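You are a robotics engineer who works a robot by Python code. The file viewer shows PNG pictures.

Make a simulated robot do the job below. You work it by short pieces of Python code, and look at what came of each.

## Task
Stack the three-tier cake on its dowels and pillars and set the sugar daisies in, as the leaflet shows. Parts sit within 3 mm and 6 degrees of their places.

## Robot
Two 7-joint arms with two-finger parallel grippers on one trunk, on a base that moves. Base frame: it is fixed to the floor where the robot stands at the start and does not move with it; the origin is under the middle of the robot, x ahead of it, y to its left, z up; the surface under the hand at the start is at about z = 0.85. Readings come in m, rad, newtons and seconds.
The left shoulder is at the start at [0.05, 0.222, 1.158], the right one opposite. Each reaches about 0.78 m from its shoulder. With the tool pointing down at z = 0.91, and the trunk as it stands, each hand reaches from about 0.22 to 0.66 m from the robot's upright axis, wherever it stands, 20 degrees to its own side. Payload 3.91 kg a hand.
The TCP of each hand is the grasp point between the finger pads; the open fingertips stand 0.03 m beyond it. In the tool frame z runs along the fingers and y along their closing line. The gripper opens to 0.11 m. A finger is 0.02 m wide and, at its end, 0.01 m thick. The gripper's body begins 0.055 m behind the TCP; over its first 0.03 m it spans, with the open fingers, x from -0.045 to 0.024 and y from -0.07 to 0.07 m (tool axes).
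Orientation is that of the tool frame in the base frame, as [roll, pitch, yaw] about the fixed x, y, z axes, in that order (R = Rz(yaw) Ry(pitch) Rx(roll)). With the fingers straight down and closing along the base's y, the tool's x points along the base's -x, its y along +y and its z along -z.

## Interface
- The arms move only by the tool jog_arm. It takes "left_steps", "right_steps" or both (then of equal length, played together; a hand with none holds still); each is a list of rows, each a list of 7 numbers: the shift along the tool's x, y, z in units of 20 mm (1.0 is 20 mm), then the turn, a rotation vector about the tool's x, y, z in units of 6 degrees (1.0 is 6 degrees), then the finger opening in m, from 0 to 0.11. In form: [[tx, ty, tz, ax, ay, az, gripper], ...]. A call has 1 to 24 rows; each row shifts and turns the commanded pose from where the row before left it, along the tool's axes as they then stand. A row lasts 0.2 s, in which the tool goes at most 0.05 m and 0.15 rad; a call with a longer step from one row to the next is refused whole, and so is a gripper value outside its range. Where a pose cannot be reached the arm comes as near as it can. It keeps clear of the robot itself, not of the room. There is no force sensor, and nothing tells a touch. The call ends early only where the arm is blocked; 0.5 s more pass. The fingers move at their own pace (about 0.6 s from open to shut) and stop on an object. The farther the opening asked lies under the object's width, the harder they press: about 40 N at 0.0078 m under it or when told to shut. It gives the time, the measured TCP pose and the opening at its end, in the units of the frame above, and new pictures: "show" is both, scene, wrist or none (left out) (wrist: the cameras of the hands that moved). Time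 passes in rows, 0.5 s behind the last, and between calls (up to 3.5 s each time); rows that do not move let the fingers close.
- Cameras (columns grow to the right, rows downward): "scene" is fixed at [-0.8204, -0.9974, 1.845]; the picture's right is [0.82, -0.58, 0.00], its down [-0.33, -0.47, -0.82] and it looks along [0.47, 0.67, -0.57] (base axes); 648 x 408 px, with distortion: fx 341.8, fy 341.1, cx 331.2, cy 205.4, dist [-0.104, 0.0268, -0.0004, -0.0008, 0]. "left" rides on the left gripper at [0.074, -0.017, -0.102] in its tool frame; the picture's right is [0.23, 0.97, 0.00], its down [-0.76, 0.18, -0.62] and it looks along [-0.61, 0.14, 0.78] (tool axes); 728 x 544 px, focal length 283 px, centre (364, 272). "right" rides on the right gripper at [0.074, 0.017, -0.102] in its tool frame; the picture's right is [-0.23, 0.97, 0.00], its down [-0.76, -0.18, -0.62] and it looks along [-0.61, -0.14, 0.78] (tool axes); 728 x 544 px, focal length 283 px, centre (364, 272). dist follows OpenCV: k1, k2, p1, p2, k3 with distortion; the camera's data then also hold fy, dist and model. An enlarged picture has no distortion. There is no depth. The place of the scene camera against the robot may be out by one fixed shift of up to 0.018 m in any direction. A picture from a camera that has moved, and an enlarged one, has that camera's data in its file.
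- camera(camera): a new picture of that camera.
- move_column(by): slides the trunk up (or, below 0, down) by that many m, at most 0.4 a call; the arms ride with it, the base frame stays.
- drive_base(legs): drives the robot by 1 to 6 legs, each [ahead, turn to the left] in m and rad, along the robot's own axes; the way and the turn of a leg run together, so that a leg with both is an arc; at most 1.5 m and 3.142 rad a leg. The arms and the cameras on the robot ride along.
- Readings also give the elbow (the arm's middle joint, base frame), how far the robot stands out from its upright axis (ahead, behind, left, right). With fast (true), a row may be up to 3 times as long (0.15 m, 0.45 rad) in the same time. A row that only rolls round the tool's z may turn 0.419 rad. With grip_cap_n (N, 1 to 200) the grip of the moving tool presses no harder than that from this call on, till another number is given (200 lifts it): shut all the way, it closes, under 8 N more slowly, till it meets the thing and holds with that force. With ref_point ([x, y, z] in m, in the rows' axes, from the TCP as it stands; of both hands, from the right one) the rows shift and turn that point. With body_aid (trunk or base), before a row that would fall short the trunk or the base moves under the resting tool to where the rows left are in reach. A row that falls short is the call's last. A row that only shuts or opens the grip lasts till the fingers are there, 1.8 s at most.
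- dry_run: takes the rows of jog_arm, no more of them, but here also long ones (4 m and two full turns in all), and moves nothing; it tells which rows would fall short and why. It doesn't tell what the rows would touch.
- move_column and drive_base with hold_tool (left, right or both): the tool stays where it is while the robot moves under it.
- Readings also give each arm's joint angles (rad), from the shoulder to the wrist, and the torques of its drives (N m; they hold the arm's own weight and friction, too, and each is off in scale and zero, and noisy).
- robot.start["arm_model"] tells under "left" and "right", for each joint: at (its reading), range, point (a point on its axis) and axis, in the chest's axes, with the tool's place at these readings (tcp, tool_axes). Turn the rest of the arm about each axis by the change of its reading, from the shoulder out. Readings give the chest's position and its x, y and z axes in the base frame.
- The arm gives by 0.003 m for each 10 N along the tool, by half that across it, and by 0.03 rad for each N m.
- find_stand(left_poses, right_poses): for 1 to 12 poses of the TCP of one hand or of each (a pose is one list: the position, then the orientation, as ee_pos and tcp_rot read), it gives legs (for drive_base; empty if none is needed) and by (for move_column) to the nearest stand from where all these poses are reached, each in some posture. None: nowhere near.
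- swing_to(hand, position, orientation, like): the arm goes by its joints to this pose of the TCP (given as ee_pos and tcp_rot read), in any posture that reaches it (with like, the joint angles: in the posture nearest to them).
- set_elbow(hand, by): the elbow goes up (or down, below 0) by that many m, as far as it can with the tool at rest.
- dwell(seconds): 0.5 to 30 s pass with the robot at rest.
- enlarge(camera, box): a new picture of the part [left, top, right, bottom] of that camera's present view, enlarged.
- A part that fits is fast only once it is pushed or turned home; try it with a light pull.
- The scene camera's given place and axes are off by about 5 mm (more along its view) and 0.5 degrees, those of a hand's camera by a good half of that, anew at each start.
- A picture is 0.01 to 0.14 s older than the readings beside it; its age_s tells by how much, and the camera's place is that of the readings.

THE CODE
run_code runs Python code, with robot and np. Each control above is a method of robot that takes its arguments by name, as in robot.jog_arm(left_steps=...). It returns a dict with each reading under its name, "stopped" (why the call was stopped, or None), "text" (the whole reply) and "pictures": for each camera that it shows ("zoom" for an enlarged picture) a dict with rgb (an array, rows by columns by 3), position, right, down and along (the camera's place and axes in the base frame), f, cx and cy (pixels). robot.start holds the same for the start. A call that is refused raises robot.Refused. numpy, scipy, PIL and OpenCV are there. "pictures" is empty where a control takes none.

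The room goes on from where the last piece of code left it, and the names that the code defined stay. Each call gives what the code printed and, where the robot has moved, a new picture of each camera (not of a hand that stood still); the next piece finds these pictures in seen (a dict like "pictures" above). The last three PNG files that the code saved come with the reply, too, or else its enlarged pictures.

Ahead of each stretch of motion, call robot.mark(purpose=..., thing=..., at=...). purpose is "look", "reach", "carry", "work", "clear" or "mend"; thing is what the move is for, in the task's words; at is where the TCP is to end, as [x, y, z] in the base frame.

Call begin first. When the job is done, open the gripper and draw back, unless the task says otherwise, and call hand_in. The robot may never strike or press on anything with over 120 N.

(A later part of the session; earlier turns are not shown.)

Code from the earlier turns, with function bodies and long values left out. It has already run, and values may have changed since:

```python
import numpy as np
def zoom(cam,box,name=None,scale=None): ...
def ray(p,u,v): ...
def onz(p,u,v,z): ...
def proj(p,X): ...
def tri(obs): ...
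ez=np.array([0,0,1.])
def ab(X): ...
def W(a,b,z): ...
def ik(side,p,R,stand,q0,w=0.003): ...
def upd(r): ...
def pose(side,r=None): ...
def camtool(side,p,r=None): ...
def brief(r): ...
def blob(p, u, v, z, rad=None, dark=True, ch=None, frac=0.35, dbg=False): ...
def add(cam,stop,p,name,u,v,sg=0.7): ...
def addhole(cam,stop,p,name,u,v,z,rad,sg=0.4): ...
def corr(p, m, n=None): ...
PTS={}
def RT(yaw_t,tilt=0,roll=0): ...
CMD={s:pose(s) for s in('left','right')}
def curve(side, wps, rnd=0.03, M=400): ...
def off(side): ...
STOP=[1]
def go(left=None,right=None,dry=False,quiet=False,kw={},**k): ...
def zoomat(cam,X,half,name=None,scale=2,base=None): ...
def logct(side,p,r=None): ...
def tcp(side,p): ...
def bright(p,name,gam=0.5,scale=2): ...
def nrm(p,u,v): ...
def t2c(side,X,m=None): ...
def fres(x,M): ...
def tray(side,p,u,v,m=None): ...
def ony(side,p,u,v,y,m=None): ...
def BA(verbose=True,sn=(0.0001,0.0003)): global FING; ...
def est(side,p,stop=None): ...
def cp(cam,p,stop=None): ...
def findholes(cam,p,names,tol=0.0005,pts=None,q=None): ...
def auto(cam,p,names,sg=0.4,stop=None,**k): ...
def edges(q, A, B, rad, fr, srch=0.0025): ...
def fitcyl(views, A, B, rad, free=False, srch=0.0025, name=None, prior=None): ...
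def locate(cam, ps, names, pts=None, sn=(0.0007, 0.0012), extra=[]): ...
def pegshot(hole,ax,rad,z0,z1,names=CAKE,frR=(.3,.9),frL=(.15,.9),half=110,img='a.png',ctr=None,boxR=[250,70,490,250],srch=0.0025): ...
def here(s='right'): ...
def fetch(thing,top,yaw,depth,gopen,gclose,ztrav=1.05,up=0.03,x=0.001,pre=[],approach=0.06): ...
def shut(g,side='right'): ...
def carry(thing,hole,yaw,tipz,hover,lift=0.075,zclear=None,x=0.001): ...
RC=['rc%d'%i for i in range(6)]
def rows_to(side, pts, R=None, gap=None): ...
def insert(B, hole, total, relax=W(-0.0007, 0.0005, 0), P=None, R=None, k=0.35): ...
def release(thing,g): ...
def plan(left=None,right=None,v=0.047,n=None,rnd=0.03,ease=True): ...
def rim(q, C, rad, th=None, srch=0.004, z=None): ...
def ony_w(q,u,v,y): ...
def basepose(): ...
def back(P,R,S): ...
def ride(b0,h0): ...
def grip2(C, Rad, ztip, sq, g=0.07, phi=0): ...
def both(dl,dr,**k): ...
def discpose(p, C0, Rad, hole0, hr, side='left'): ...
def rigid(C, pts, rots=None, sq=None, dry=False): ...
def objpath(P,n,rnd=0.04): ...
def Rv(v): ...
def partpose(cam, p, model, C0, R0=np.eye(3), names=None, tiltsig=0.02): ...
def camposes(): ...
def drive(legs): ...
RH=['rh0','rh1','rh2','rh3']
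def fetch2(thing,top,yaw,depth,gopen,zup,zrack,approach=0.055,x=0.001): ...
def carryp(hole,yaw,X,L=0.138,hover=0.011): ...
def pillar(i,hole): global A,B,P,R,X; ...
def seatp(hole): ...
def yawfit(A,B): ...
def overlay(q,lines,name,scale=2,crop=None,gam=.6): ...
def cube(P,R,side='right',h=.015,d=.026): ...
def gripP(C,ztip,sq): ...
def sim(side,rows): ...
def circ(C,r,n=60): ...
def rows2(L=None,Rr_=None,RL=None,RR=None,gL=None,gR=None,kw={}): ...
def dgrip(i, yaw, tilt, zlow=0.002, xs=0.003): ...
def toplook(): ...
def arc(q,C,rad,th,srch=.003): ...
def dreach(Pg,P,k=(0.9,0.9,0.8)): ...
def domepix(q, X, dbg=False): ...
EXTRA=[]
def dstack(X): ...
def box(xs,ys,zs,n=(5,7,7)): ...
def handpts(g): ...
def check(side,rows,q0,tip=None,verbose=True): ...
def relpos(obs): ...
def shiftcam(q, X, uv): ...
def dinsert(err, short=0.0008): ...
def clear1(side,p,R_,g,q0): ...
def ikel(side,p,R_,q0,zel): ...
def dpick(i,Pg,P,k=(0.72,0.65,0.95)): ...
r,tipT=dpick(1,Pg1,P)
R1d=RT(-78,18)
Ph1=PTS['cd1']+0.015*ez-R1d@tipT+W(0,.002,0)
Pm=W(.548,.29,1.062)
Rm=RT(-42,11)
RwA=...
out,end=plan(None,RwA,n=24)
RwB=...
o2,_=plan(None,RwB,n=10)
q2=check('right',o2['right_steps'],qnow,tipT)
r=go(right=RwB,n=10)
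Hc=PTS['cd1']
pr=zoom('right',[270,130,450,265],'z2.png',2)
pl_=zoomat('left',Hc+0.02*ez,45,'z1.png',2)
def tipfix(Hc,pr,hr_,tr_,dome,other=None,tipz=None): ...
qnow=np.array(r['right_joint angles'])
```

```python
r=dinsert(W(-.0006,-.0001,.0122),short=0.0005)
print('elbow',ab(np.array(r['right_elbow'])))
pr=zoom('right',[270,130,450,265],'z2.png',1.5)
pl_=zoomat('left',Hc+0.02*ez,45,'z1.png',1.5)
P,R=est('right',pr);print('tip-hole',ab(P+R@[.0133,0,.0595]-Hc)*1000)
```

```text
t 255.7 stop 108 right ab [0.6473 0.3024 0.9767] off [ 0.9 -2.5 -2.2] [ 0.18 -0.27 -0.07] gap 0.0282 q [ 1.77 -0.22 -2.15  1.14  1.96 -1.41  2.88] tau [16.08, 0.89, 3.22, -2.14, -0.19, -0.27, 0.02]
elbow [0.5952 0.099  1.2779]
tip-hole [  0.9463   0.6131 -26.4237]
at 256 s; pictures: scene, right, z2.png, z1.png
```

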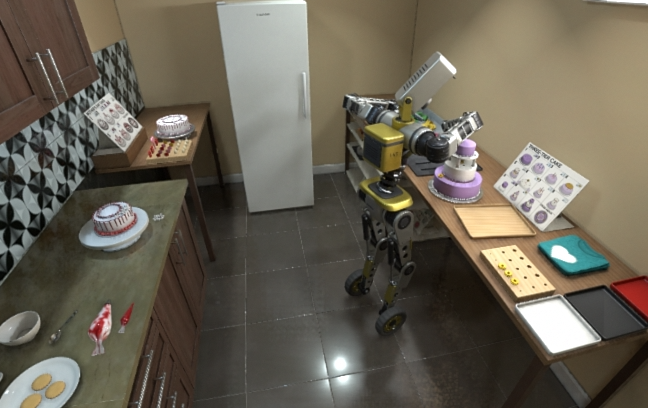

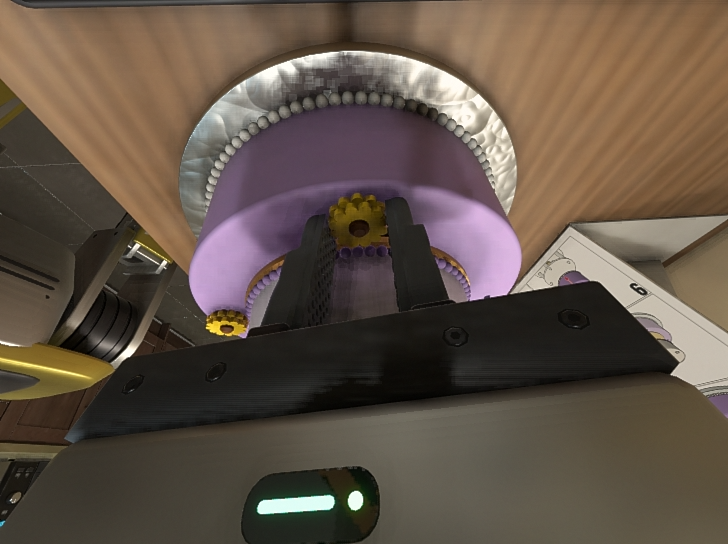

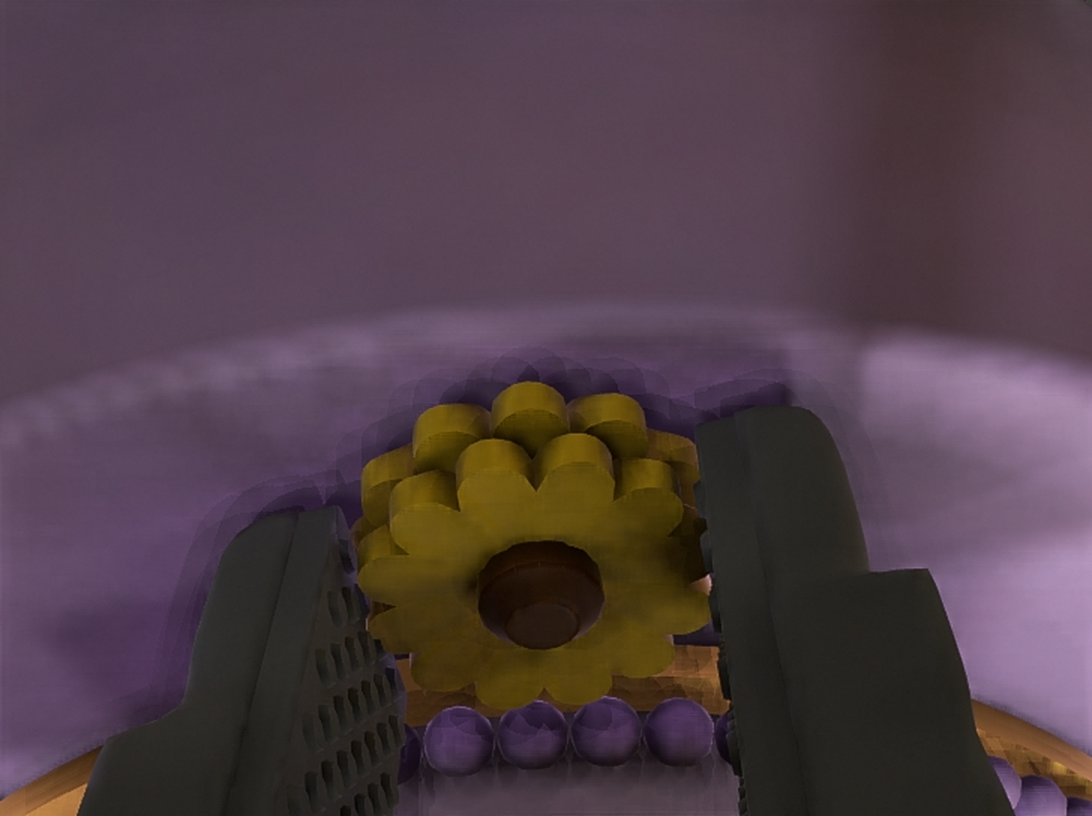

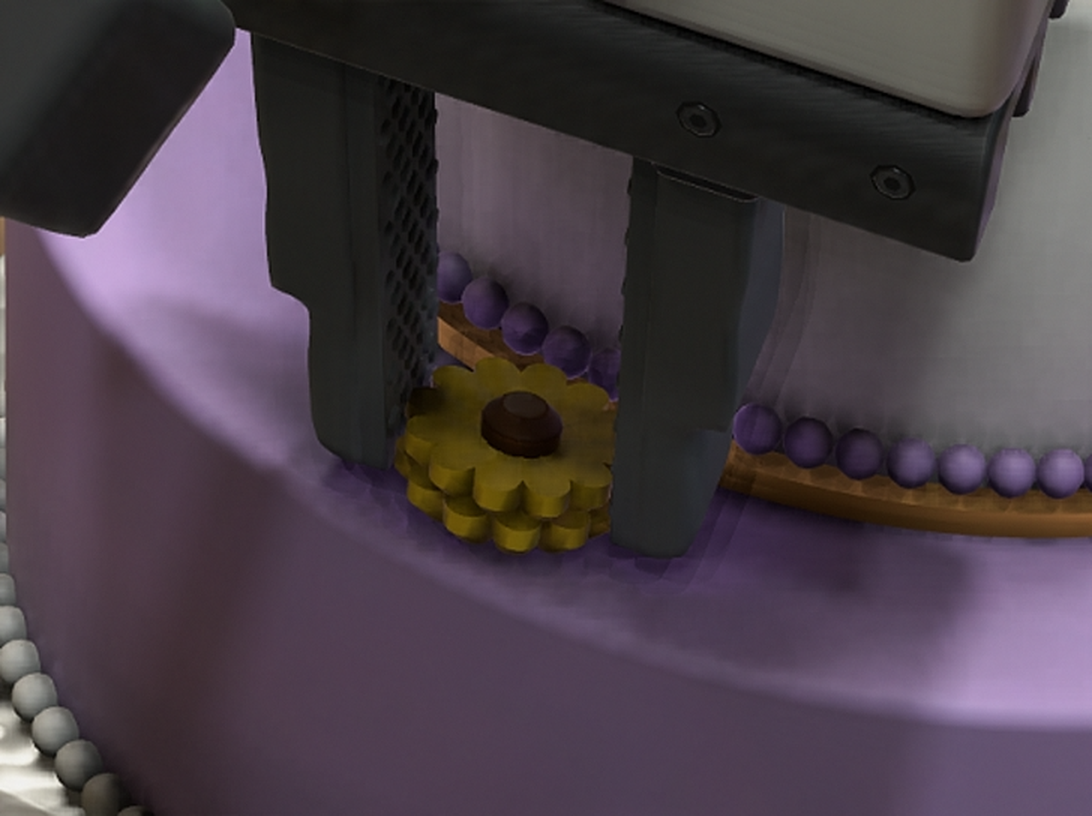

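```python
robot.mark(purpose='clear',thing='sugar daisy',at=[float(x) for x in here()+W(-.01,.02,.08)])
r=go(right=[(None,None,0.042)],n=1)
pl_=zoomat('left',Hc+0.02*ez,45,'z1.png',1)
qnow=np.array(r['right_joint angles'])
EXTRA.append((PTS['cd1'],.015,.942,.956))
Pg2,Rg2=dgrip(2,90,18);p0=here()
RwC=[(p0+W(-.003,.014,.05),None,.042),(W(.61,.318,1.055),RT(-66,15),.042),(Pm,Rm,.042),(W(.514,.21,1.062),RT(-10,6),.044),(W(.53,.11,1.06),RT(20,2),.044),(W(.585,-.01,1.05),RT(50,-2),.044),(W(.60,-.17,1.03),RT(72,4),.044),(Pg2+W(.011,.015,.062),Rg2,.044),(Pg2+W(.003,.001,.024),Rg2,.044)]
out,end=plan(None,RwC,n=32);rows=np.array(out['right_steps'])
print('max step',np.linalg.norm(rows[:,:3],axis=1).max()*.02,np.linalg.norm(rows[:,3:6],axis=1).max()*np.radians(6))
q=check('right',out['right_steps'],qnow)
print(robot.dry_run(right_steps=out['right_steps'][:24])['text'])
```

```text
t 256.3 stop 109 right ab [0.6469 0.3038 0.9781] off mm [ 0.5 -1.1 -0.8] deg [-0.13  0.12 -0.04] gap 0.042 q [ 1.76 -0.23 -2.15  1.13  1.96 -1.42  2.88] tau [16.64, 1.81, 3.11, -1.79, -0.21, -0.26, 0.0] chest [0.2704, 0.0267, 1.2319]
max step 0.04399235725628886 0.1319770717688661
[0.645 0.31  0.996] [ 1.79 -0.24 -2.13  1.11  1.98 -1.45  2.86] e0.000 el [0.59 0.1  1.28] {'fing': 12, 'body': 15, 'cam': 94, 'wrist': 39, 'fore': 31}
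[0.64  0.317 1.025] [ 1.84 -0.25 -2.09  1.1   2.01 -1.5   2.86] e0.000 el [0.59 0.1  1.3 ] {'fing': 24, 'body': 26, 'cam': 102, 'wrist': 59, 'fore': 55}
[0.623 0.318 1.045] [ 1.91 -0.21 -2.04  1.22  2.   -1.48  2.81] e0.000 el [0.59 0.09 1.32] {'fing': 28, 'body': 39, 'cam': 106, 'wrist': 65, 'fore': 75}
[0.603 0.314 1.055] [ 1.95 -0.17 -1.99  1.36  1.98 -1.45  2.78] e0.000 el [0.59 0.08 1.33] {'fing': 33, 'body': 43, 'cam': 110, 'wrist': 67, 'fore': 85}
[0.583 0.306 1.058] [ 1.98 -0.13 -1.97  1.49  1.95 -1.41  2.75] e0.000 el [0.59 0.07 1.34] {'fing': 35, 'body': 42, 'cam': 110, 'wrist': 66, 'fore': 90}
[0.564 0.297 1.06 ] [ 2.   -0.1  -1.94  1.61  1.92 -1.37  2.71] e0.000 el [0.59 0.06 1.35] {'fing': 40, 'body': 44, 'cam': 113, 'wrist': 68, 'fore': 94}
[0.548 0.286 1.062] [ 2.01 -0.06 -1.91  1.73  1.89 -1.34  2.66] e0.000 el [0.6  0.05 1.35] {'fing': 43, 'body': 45, 'cam': 115, 'wrist': 69, 'fore': 97}
[0.539 0.268 1.062] [ 2.02  0.01 -1.9   1.84  1.86 -1.31  2.59] e0.000 el [0.6  0.03 1.36] {'fing': 40, 'body': 39, 'cam': 110, 'wrist': 63, 'fore': 95}
[0.531 0.25  1.062] [ 2.03  0.07 -1.89  1.95  1.83 -1.29  2.51] e0.000 el [0.61 0.01 1.36] {'fing': 38, 'body': 35, 'cam': 106, 'wrist': 58, 'fore': 94}
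[0.523 0.231 1.062] [ 2.03  0.14 -1.88  2.05  1.8  -1.26  2.42] e0.000 el [ 0.61 -0.    1.36] {'fing': 39, 'body': 34, 'cam': 105, 'wrist': 56, 'fore': 93}
[0.516 0.211 1.062] [ 2.03  0.21 -1.88  2.14  1.78 -1.25  2.32] e0.000 el [ 0.62 -0.03  1.36] {'fing': 40, 'body': 34, 'cam': 106, 'wrist': 55, 'fore': 93}
[0.518 0.188 1.062] [ 2.03  0.3  -1.88  2.22  1.76 -1.24  2.19] e0.000 el [ 0.62 -0.05  1.35] {'fing': 37, 'body': 29, 'cam': 102, 'wrist': 51, 'fore': 89}
[0.522 0.163 1.061] [ 2.03  0.41 -1.9   2.29  1.74 -1.24  2.03] e0.000 el [ 0.62 -0.08  1.35] {'fing': 34, 'body': 26, 'cam': 99, 'wrist': 48, 'fore': 86}
[0.526 0.138 1.061] [ 2.03  0.52 -1.91  2.36  1.73 -1.24  1.85] e0.000 el [ 0.62 -0.12  1.34] {'fing': 36, 'body': 27, 'cam': 99, 'wrist': 48, 'fore': 86}
[0.531 0.112 1.06 ] [ 2.03  0.64 -1.93  2.41  1.73 -1.26  1.65] e0.000 el [ 0.61 -0.15  1.34] {'fing': 42, 'body': 32, 'cam': 103, 'wrist': 53, 'fore': 88}
[0.542 0.084 1.058] [ 2.03  0.77 -1.97  2.44  1.72 -1.29  1.41] e0.000 el [ 0.6  -0.19  1.33] {'fing': 48, 'body': 39, 'cam': 107, 'wrist': 58, 'fore': 91}
[0.556 0.054 1.055] [ 2.04  0.91 -2.    2.44  1.71 -1.33  1.16] e0.000 el [ 0.59 -0.23  1.31] {'fing': 60, 'body': 45, 'cam': 114, 'wrist': 68, 'fore': 96}
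[0.57  0.024 1.053] [ 2.05  1.05 -2.04  2.43  1.7  -1.38  0.89] e0.000 el [ 0.56 -0.26  1.3 ] {'fing': 79, 'body': 58, 'cam': 129, 'wrist': 83, 'fore': 106}
[ 0.582 -0.008  1.05 ] [ 2.06  1.18 -2.07  2.41  1.68 -1.44  0.62] e0.000 el [ 0.54 -0.28  1.28] {'fing': 98, 'body': 79, 'cam': 150, 'wrist': 104, 'fore': 121}
[ 0.589 -0.048  1.045] [ 2.07  1.39 -2.08  2.43  1.62 -1.5   0.35] e0.000 el [ 0.5  -0.32  1.26] {'fing': 121, 'body': 116, 'cam': 187, 'wrist': 139, 'fore': 153}
[ 0.593 -0.092  1.04 ] [ 2.07  1.6  -2.07  2.41  1.56 -1.56  0.04] e0.000 el [ 0.45 -0.34  1.23] {'fing': 155, 'body': 159, 'cam': 231, 'wrist': 178, 'fore': 193}
[ 0.597 -0.135  1.034] [ 2.06  1.79 -2.04  2.37  1.52 -1.61 -0.27] e0.000 el [ 0.4  -0.36  1.2 ] {'fing': 193, 'body': 203, 'cam': 277, 'wrist': 220, 'fore': 235}
[ 0.596 -0.178  1.028] [ 2.05  1.94 -1.99  2.3   1.5  -1.64 -0.58] e0.000 el [ 0.36 -0.36  1.18] {'fing': 233, 'body': 248, 'cam': 317, 'wrist': 263, 'fore': 277}
[ 0.585 -0.22   1.02 ] [ 2.03  2.09 -1.95  2.23  1.5  -1.65 -0.83] e0.000 el [ 0.32 -0.35  1.17] {'fing': 274, 'body': 283, 'cam': 355, 'wrist': 308, 'fore': 320}
[ 0.573 -0.261  1.011] [ 2.01  2.2  -1.91  2.13  1.51 -1.66 -1.08] e0.000 el [ 0.29 -0.35  1.16] {'fing': 314, 'body': 321, 'cam': 395, 'wrist': 350, 'fore': 365}
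[ 0.56  -0.302  1.003] [ 2.    2.26 -1.88  2.01  1.53 -1.68 -1.32] e0.000 el [ 0.27 -0.34  1.15] {'fing': 350, 'body': 360, 'cam': 435, 'wrist': 388, 'fore': 412}
[ 0.548 -0.344  0.995] [ 2.    2.29 -1.86  1.86  1.55 -1.69 -1.55] e0.000 el [ 0.26 -0.34  1.15] {'fing': 386, 'body': 400, 'cam': 475, 'wrist': 428, 'fore': 456}
[ 0.535 -0.385  0.986] [ 1.99  2.29 -1.85  1.68  1.57 -1.71 -1.77] e0.000 el [ 0.26 -0.34  1.15] {'fing': 423, 'body': 440, 'cam': 516, 'wrist': 469, 'fore': 486}
[ 0.525 -0.418  0.976] [ 2.    2.26 -1.86  1.51  1.58 -1.72 -1.95] e0.000 el [ 0.27 -0.34  1.15] {'fing': 452, 'body': 472, 'cam': 546, 'wrist': 502, 'fore': 500}
[ 0.519 -0.434  0.96 ] [ 2.02  2.25 -1.9   1.42  1.57 -1.7  -2.04] e0.000 el [ 0.27 -0.34  1.15] {'fing': 465, 'body': 484, 'cam': 557, 'wrist': 515, 'fore': 500}
[ 0.515 -0.44   0.945] [ 2.03  2.25 -1.94  1.37  1.57 -1.67 -2.08] e0.000 el [ 0.28 -0.34  1.15] {'fing': 470, 'body': 486, 'cam': 560, 'wrist': 518, 'fore': 498}
[ 0.514 -0.442  0.939] [ 2.04  2.25 -1.96  1.35  1.56 -1.66 -2.1 ] e0.000 el [ 0.28 -0.34  1.15] {'fing': 471, 'body': 486, 'cam': 560, 'wrist': 519, 'fore': 497}
every row is in reach
at 256 s; pictures: scene, right, z1.png
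```

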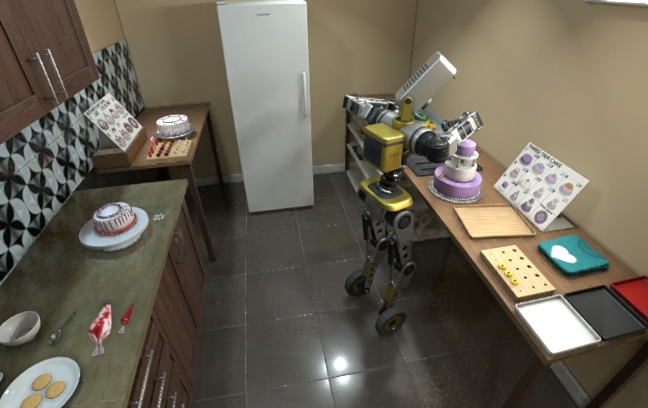

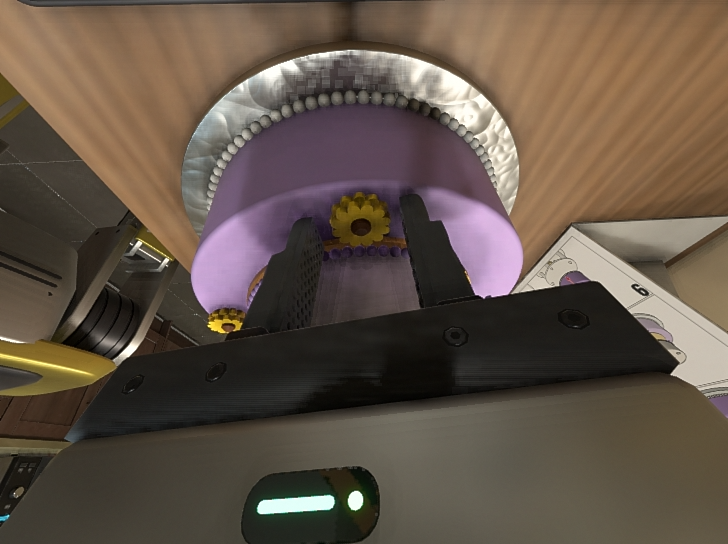

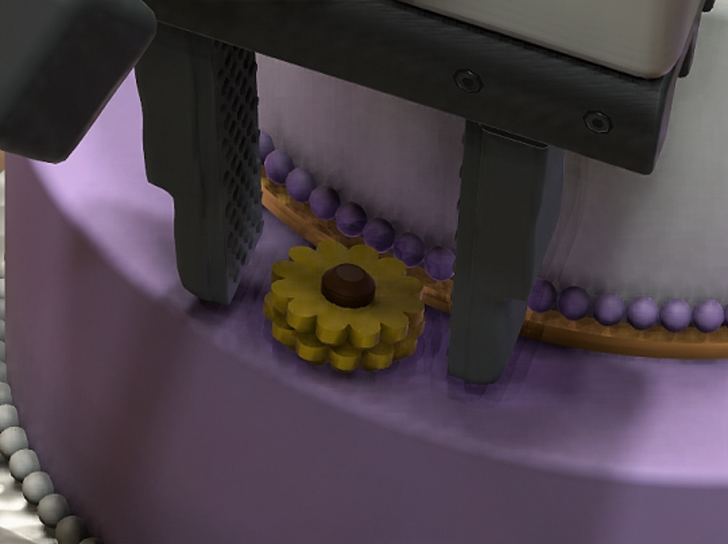

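```python
robot.mark(purpose='clear',thing='sugar daisy',at=[float(x) for x in Pm])
o1,e1=plan(None,RwC[:3],n=9);rows=np.array(o1['right_steps']);print(np.linalg.norm(rows[:,3:6],axis=1).max()*np.radians(6))
sv=CMD['right'];CMD['right']=(Pm,Rm);o2,_=plan(None,RwC[3:],n=24);rows2_=np.array(o2['right_steps']);CMD['right']=sv
mx=np.linalg.norm(rows2_[:,:3],axis=1).max()*.02,np.linalg.norm(rows2_[:,3:6],axis=1).max()*np.radians(6);print(mx)
assert mx[0]<0.05 and mx[1]<0.15
r=go(right=RwC[:3],n=9)
robot.mark(purpose='reach',thing='sugar daisy',at=[float(x) for x in Pg2])
print(robot.dry_run(**o2)['text'])
r=go(right=RwC[3:],n=24)
pl_=zoomat('left',W(.62,.22,1.02),120,'z1.png',1.5)
pr=zoom('right',[130,40,490,309],'z2.png',1.5)
qr,=locate('right',[pr],RC[2:5]+RH)
P,R=est('right',pr);print('tcp',ab(P),'err',ab(P-here())*1000, proj(qr,PTS['rc2'])*1.5)
```

```text
0.12866941605823334
(np.float64(0.04807215729955587), np.float64(0.14421647189866604))
t 258.5 stop 110 right ab [0.5474 0.2893 1.0608] off mm [-0.6 -0.7 -1.2] deg [ 0.14  0.1  -0.12] gap 0.042 q [ 2.02 -0.07 -1.92  1.72  1.9  -1.33  2.68] tau [13.28, 2.69, 4.08, -2.06, -0.16, -0.14, 0.02] chest [0.2708, 0.0274, 1.2339]
every row is in reach
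t 263.8 stop 111 right ab [ 0.513  -0.4439  0.9377] off mm [-1.3 -1.5 -1.7] deg [-0.07  0.2  -0.16] gap 0.0438 q [ 2.02  2.25 -1.97  1.35  1.58 -1.63 -2.1 ] tau [-4.04, -6.27, 4.07, 1.83, 0.16, -0.05, -0.03] chest [0.2705, 0.0266, 1.2337]
  right ['rc3', 'rh1', 'rh2', 'rh3'] noise [ 0.1 -0.4 -0.1 -0.2  0.   0.3] rms 0.24
tcp [ 0.5121 -0.4423  0.9366] err [-2.0965  0.1244 -2.7876] [688.1833 475.2473]
at 264 s; pictures: scene, right, z1.png, z2.png
```

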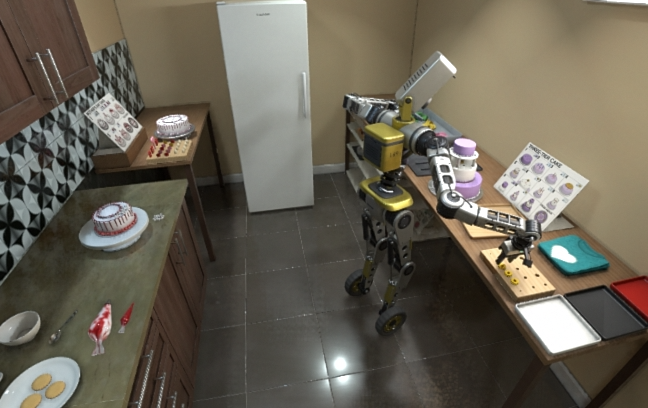

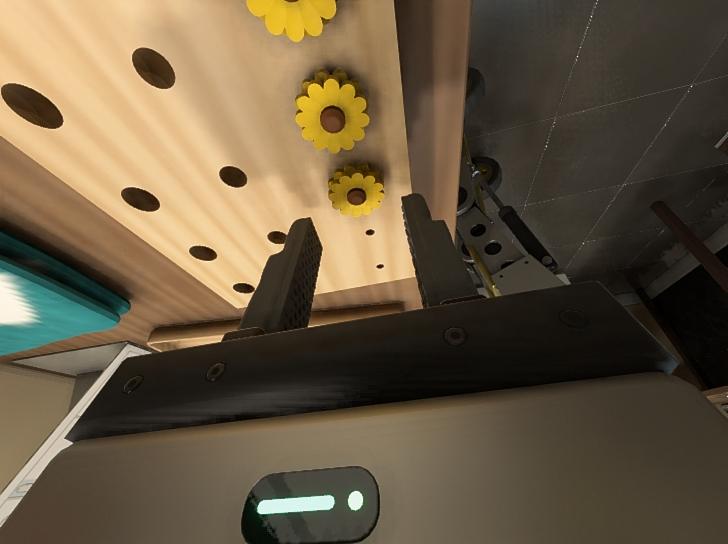

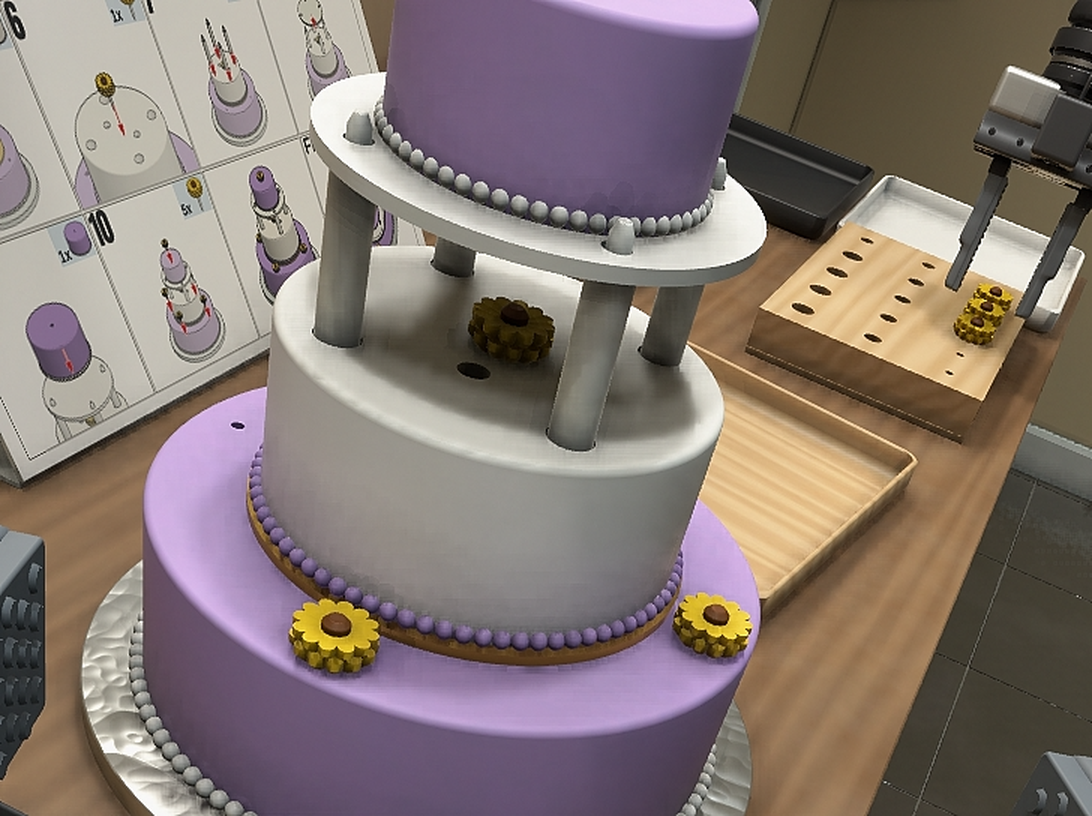

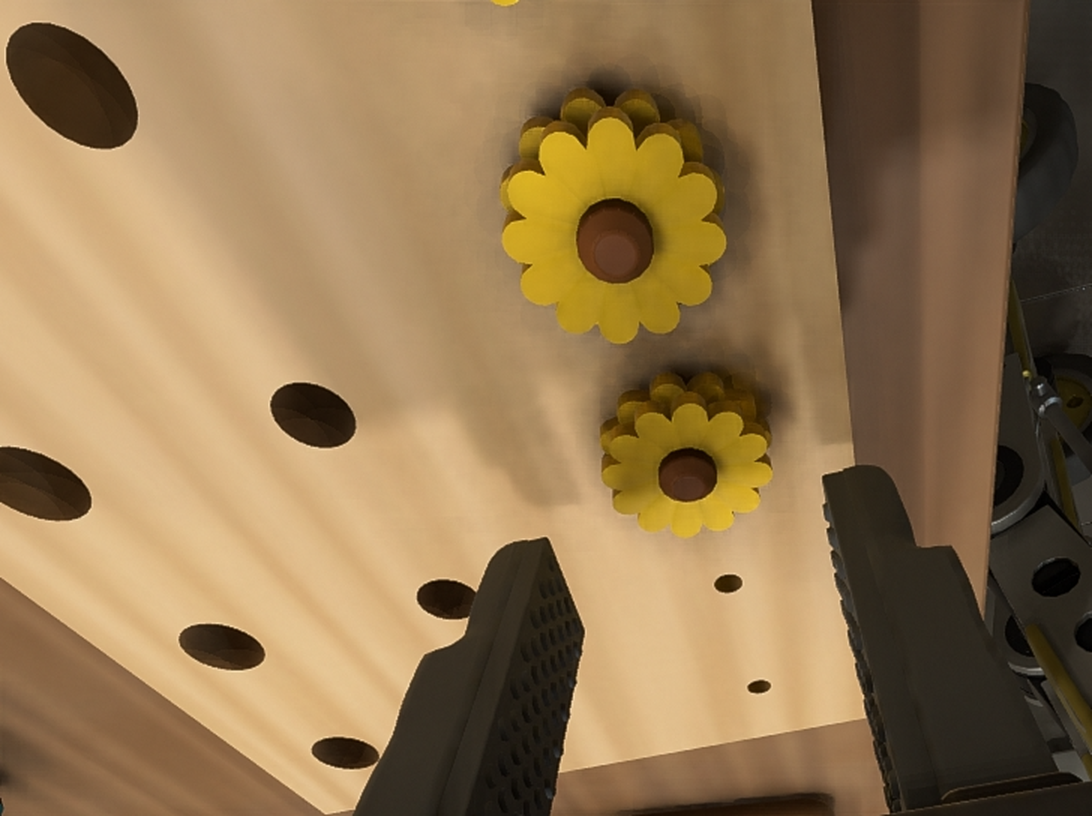

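```python
r,tipT=dpick(2,Pg2,P,k=(0.9,0.9,0.9))
qnow=np.array(r['right_joint angles'])
Hc=PTS['cd2'];R2d=RT(180,18);Ph2=Hc+0.014*ez-R2d@tipT+W(.001,0,0)
RwD=[(here()+0.07*ez,None),(W(.70,-.04,1.04),RT(118,12)),(W(.762,.10,1.045),RT(148,14)),(Ph2+W(.014,-.015,.03),RT(175,17)),(Ph2,R2d)]
out,end=plan(None,RwD,n=22);rows=np.array(out['right_steps'])
print('max step',np.linalg.norm(rows[:,:3],axis=1).max()*.02,np.linalg.norm(rows[:,3:6],axis=1).max()*np.radians(6))
q=check('right',out['right_steps'],qnow,tipT);clear1('right',Ph2-.04*ez,R2d,.042,q)
print(robot.dry_run(**out)['text'])
# leaflet plane from the left camera and its known foot
print(ab(Ph2+R2d@[.10,0,-.15]),ab(Ph2-.04*ez+R2d@[.10,0,-.078]))
```

```text
t 264.9 stop 112 right ab [ 0.5109 -0.4444  0.9156] off [-2.2 -0.9 -2.3] [-0.07  0.2  -0.16] gap 0.0438 q [ 2.07  2.25 -2.04  1.31  1.56 -1.6  -2.13] tau [-3.55, -7.01, 4.29, 2.05, 0.25, -0.1, -0.02]
  right ['rc3', 'rh2'] noise [-0.  -0.7 -0.7  0.4 -0.4  0.4] rms 0.27
err [ 0.0885 -0.5039  0.2937]
t 266.2 stop 113 right ab [ 0.511  -0.4444  0.9155] off mm [-2.1 -0.8 -2.4] deg [-0.07  0.09 -0.25] gap 0.0284 q [ 2.07  2.25 -2.04  1.31  1.56 -1.6  -2.13] tau [-3.51, -7.16, 4.32, 1.92, 0.26, -0.21, -0.02] chest [0.2694, 0.0266, 1.2347]
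  right ['rc3', 'rh1', 'rh2'] noise [-0.1 -0.7 -0.6  0.2 -0.2  0.3] rms 0.26
tip in tool [0.0131 0.0001 0.059 ]
max step 0.04622503678476018 0.13867511035428035
[ 0.513 -0.444  0.936] [ 2.04  2.25 -1.97  1.35  1.57 -1.65 -2.11] e0.000 el [ 0.28 -0.34  1.15] {'fing': 474, 'body': 487, 'cam': 561, 'wrist': 519, 'fore': 498, 'tip': 488}
[ 0.514 -0.442  0.972] [ 1.99  2.25 -1.86  1.4   1.58 -1.73 -2.06] e0.000 el [ 0.27 -0.34  1.16] {'fing': 477, 'body': 497, 'cam': 569, 'wrist': 526, 'fore': 504, 'tip': 489}
[ 0.526 -0.415  0.992] [ 1.98  2.25 -1.82  1.53  1.6  -1.76 -1.97] e0.000 el [ 0.27 -0.34  1.16] {'fing': 452, 'body': 472, 'cam': 548, 'wrist': 504, 'fore': 502, 'tip': 463}
[ 0.546 -0.373  0.997] [ 1.99  2.24 -1.84  1.68  1.61 -1.75 -1.85] e0.000 el [ 0.27 -0.34  1.16] {'fing': 410, 'body': 430, 'cam': 505, 'wrist': 462, 'fore': 483, 'tip': 421}
[ 0.565 -0.332  1.002] [ 2.01  2.2  -1.88  1.81  1.62 -1.72 -1.74] e0.000 el [ 0.29 -0.35  1.16] {'fing': 369, 'body': 388, 'cam': 462, 'wrist': 421, 'fore': 453, 'tip': 379}
[ 0.584 -0.29   1.008] [ 2.02  2.13 -1.92  1.9   1.64 -1.69 -1.62] e0.000 el [ 0.31 -0.35  1.16] {'fing': 329, 'body': 348, 'cam': 421, 'wrist': 382, 'fore': 409, 'tip': 338}
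[ 0.604 -0.248  1.013] [ 2.03  2.04 -1.97  1.98  1.66 -1.65 -1.51] e0.000 el [ 0.33 -0.36  1.17] {'fing': 290, 'body': 310, 'cam': 381, 'wrist': 345, 'fore': 366, 'tip': 298}
[ 0.623 -0.207  1.018] [ 2.04  1.91 -2.02  2.02  1.68 -1.59 -1.41] e0.000 el [ 0.37 -0.36  1.19] {'fing': 249, 'body': 274, 'cam': 342, 'wrist': 306, 'fore': 325, 'tip': 260}
[ 0.642 -0.165  1.024] [ 2.04  1.76 -2.06  2.04  1.72 -1.52 -1.31] e0.000 el [ 0.41 -0.35  1.21] {'fing': 209, 'body': 240, 'cam': 307, 'wrist': 264, 'fore': 285, 'tip': 224}
[ 0.661 -0.123  1.029] [ 2.03  1.59 -2.08  2.02  1.76 -1.44 -1.24] e0.000 el [ 0.45 -0.34  1.23] {'fing': 172, 'body': 199, 'cam': 275, 'wrist': 224, 'fore': 247, 'tip': 185}
[ 0.681 -0.082  1.035] [ 2.    1.41 -2.08  1.98  1.8  -1.38 -1.19] e0.000 el [ 0.49 -0.32  1.25] {'fing': 139, 'body': 159, 'cam': 238, 'wrist': 186, 'fore': 211, 'tip': 148}
[ 0.7   -0.041  1.039] [ 1.96  1.24 -2.06  1.91  1.85 -1.33 -1.16] e0.000 el [ 0.53 -0.29  1.27] {'fing': 112, 'body': 123, 'cam': 202, 'wrist': 152, 'fore': 177, 'tip': 114}
[ 0.716 -0.003  1.041] [ 1.92  1.08 -2.03  1.81  1.91 -1.32 -1.26] e0.000 el [ 0.57 -0.26  1.28] {'fing': 91, 'body': 94, 'cam': 171, 'wrist': 125, 'fore': 151, 'tip': 85}
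[0.733 0.034 1.043] [ 1.87  0.93 -1.99  1.68  1.96 -1.33 -1.38] e0.000 el [ 0.59 -0.22  1.28] {'fing': 73, 'body': 70, 'cam': 146, 'wrist': 103, 'fore': 129, 'tip': 63}
[0.749 0.071 1.044] [ 1.82  0.78 -1.95  1.54  2.   -1.36 -1.52] e0.000 el [ 0.62 -0.19  1.28] {'fing': 54, 'body': 54, 'cam': 128, 'wrist': 85, 'fore': 114, 'tip': 49}
[0.762 0.104 1.045] [ 1.78  0.64 -1.92  1.39  2.03 -1.41 -1.66] e0.000 el [ 0.63 -0.15  1.28] {'fing': 42, 'body': 46, 'cam': 117, 'wrist': 74, 'fore': 106, 'tip': 44}
[0.766 0.126 1.045] [ 1.75  0.54 -1.9   1.27  2.05 -1.46 -1.8 ] e0.000 el [ 0.64 -0.12  1.27] {'fing': 34, 'body': 42, 'cam': 110, 'wrist': 68, 'fore': 101, 'tip': 43}
[0.77  0.148 1.046] [ 1.73  0.45 -1.88  1.15  2.06 -1.51 -1.95] e0.000 el [ 0.64 -0.09  1.27] {'fing': 29, 'body': 40, 'cam': 107, 'wrist': 65, 'fore': 95, 'tip': 43}
[0.772 0.167 1.044] [ 1.71  0.36 -1.87  1.04  2.06 -1.56 -2.08] e0.000 el [ 0.64 -0.06  1.26] {'fing': 27, 'body': 38, 'cam': 105, 'wrist': 64, 'fore': 87, 'tip': 40}
[0.768 0.179 1.034] [ 1.68  0.3  -1.87  0.99  2.06 -1.57 -2.15] e0.000 el [ 0.64 -0.05  1.26] {'fing': 21, 'body': 27, 'cam': 98, 'wrist': 57, 'fore': 73, 'tip': 31}
[0.763 0.187 1.021] [ 1.65  0.28 -1.87  0.98  2.05 -1.56 -2.18] e0.000 el [ 0.64 -0.04  1.25] {'fing': 15, 'body': 16, 'cam': 92, 'wrist': 48, 'fore': 60, 'tip': 19}
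[0.76  0.189 1.016] [ 1.64  0.27 -1.87  0.98  2.05 -1.56 -2.19] e0.000 el [ 0.64 -0.04  1.25] {'fing': 13, 'body': 12, 'cam': 90, 'wrist': 43, 'fore': 55, 'tip': 13}
[0.76  0.189 0.976] [ 1.57  0.25 -1.89  0.94  2.02 -1.5  -2.22] e0.0000 el [ 0.64 -0.03  1.23] wr [0.82 0.19 1.16] {'fing': 2, 'body': 12, 'cam': 87, 'wrist': 29, 'fore': 34}
every row is in reach
[0.9019 0.1894 1.1276] [0.8796 0.1894 1.0192]
at 266 s; pictures: scene, right, z2.png
```

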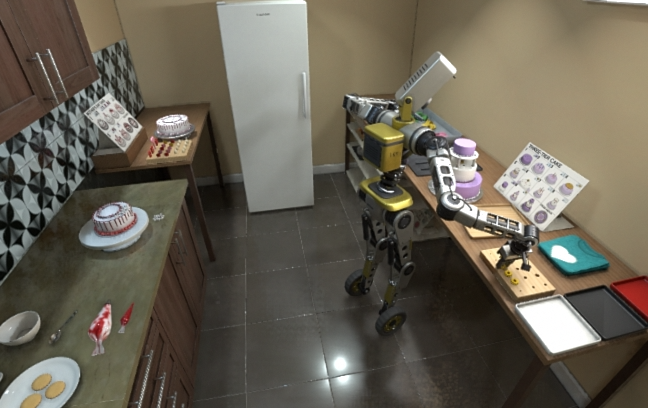

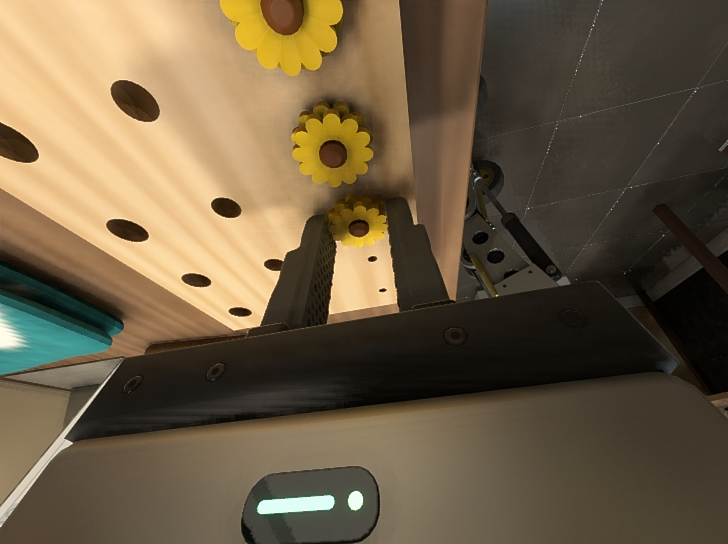

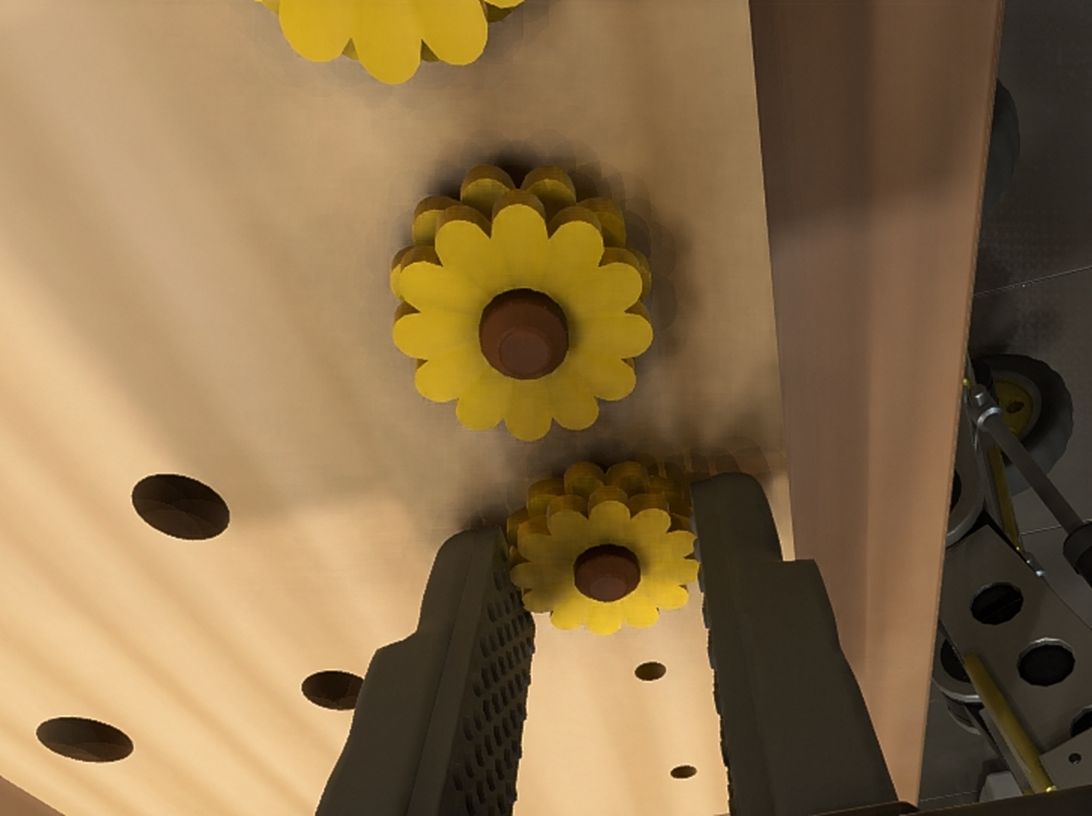

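```python
q=cp('left',robot.camera(camera='left')['pictures']['left'])
F=onz(q,250,166,0.852);o,d=ray(q,173,0);T=o+d*(ab(F)[1]-ab(o)[1])/ab(d)[1];print('leaflet edge',ab(F),ab(T))
aF,aT=ab(F),ab(T);a_at=lambda z:aF[0]+(z-aF[2])*(aT[0]-aF[0])/(aT[2]-aF[2]);print(a_at(1.02),a_at(1.12))
assert a_at(1.02)>0.92 and a_at(1.12)>0.95
robot.mark(purpose='carry',thing='sugar daisy',at=[float(x) for x in Ph2-0.04*ez])
r=go(right=RwD,n=22)
pr=zoom('right',[270,130,450,265],'z2.png',2)
pl_=zoomat('left',Hc+0.02*ez,45,'z1.png',2)
```

```text
leaflet edge [0.8895 0.1703 0.852 ] [1.0189 0.1703 1.0938]
0.9794422758123157 1.0329804588046176
t 271.0 stop 114 right ab [0.7616 0.1871 1.0132] off mm [ 1.2 -2.2 -2.7] deg [-0.09  0.33 -0.12] gap 0.0284 q [ 1.63  0.28 -1.85  0.98  2.03 -1.57 -2.19] tau [18.51, -0.41, 3.96, -0.78, 0.2, -0.24, -0.08] chest [0.2696, 0.0261, 1.2315]
at 271 s; pictures: scene, right, z2.png, z1.png
```

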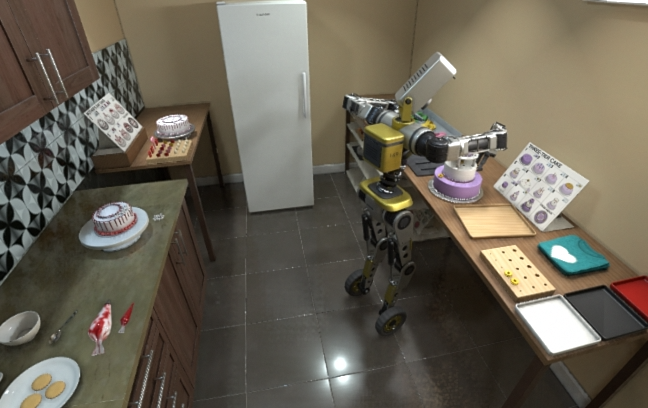

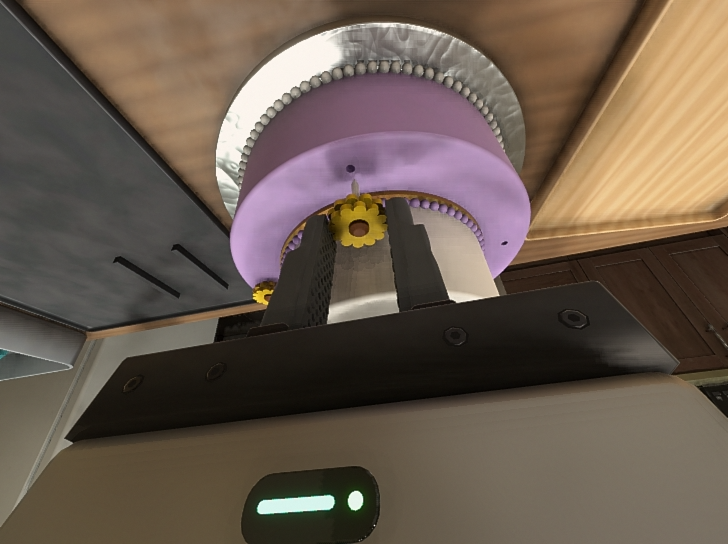

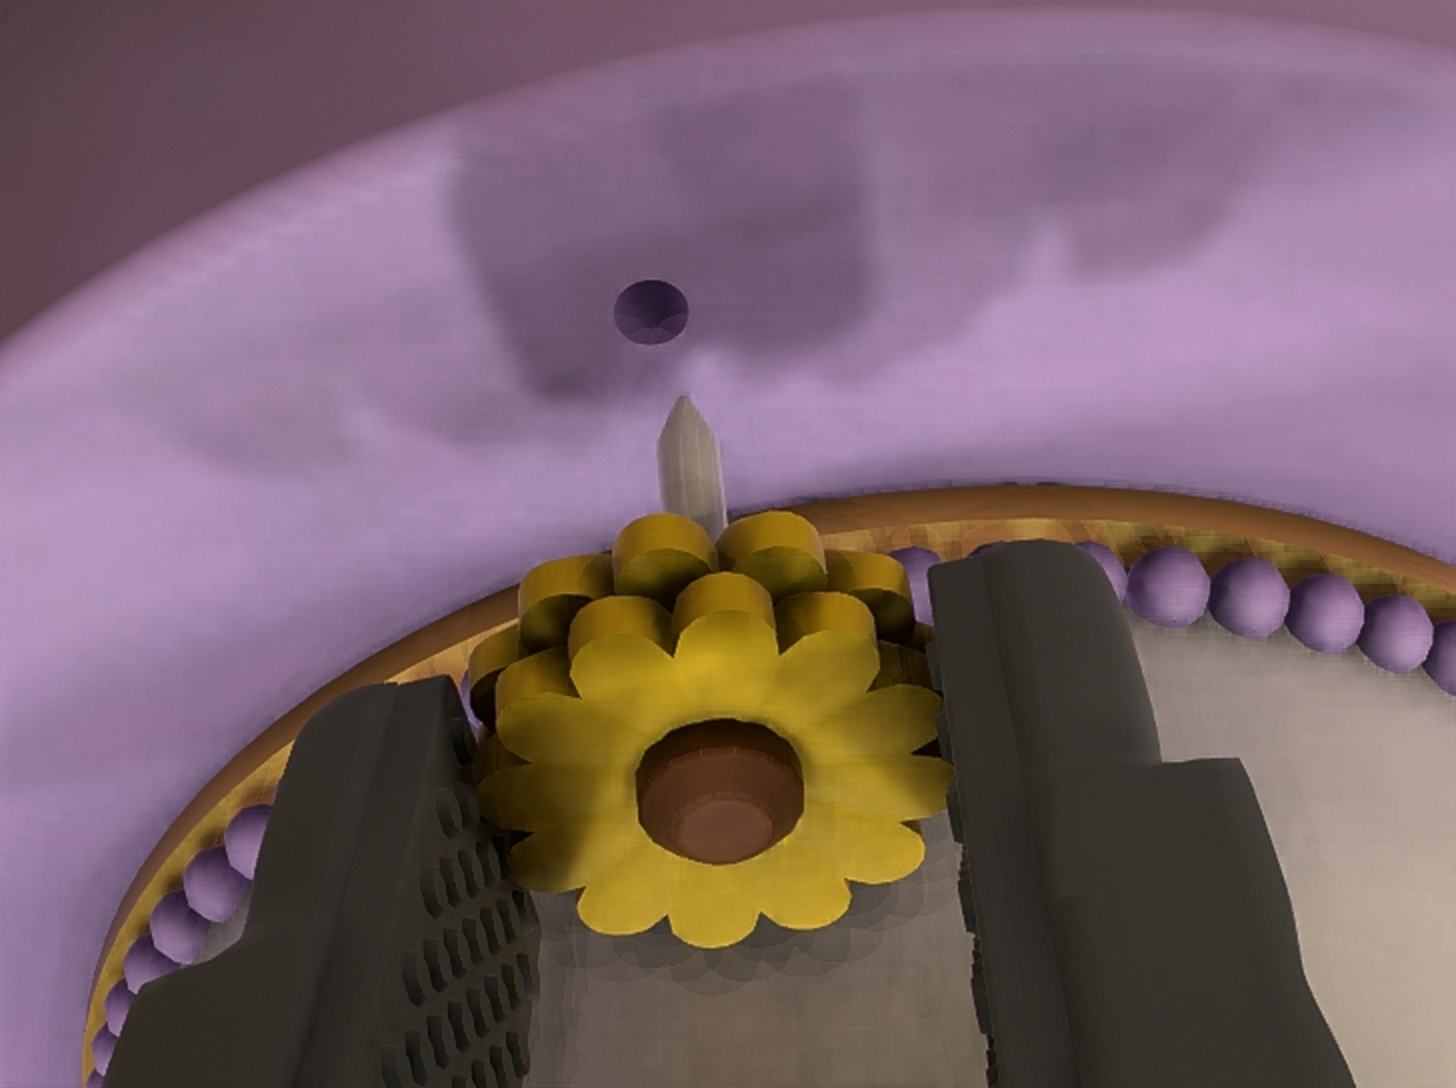

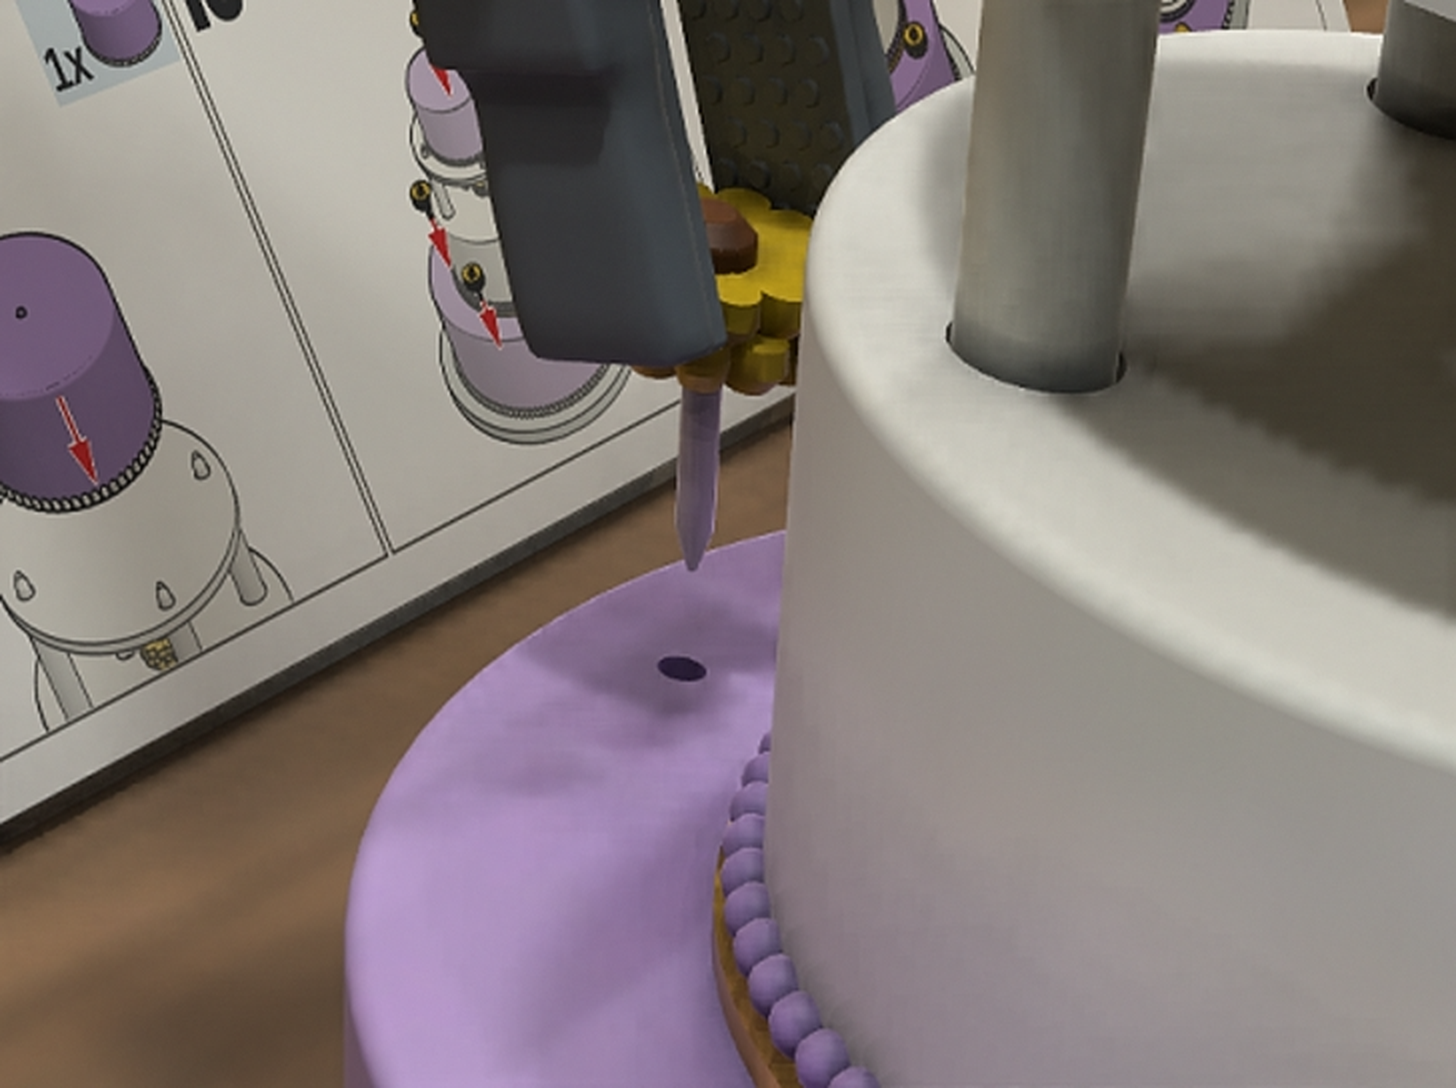

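```python
B,B1=tipfix(Hc,pr,(651,312),(685,395),(725,828),('left',pl_,(682,669),(693,571)))
assert np.linalg.norm(B-B1)<0.002
r=dinsert(B-Hc,short=0.0005)
pr=zoom('right',[270,130,450,265],'z2.png',1.5)
pl_=zoomat('left',Hc+0.02*ez,45,'z1.png',1.5)
P,R=est('right',pr);print('tip-hole',ab(P+R@tipT-Hc)*1000)
```

```text
right cam shift [-0.5195  0.1227  0.3941]
one view: tip-hole [ 0.7334 -2.0675 11.0016] from grip [ 0.3228 -1.8054 11.0016]
two views: tip-hole [ 0.5815 -2.0712 10.8567] [0.0403 0.0403] in tool [0.0134 0.0003 0.059 ]
tilt [-0.3447  0.1611] tcp off [-0.622  -1.6797 -3.0038]
t 272.7 stop 115 right ab [0.7604 0.1898 0.9774] off [ 0.6 -1.6 -1.6] [-0.09  0.22 -0.12] gap 0.0284 q [ 1.56  0.26 -1.87  0.95  2.   -1.51 -2.21] tau [18.34, -0.78, 3.7, 0.02, 0.37, -0.24, -0.02]
tip-hole [  0.681   -0.9888 -26.087 ]
at 273 s; pictures: scene, right, z2.png, z1.png
```

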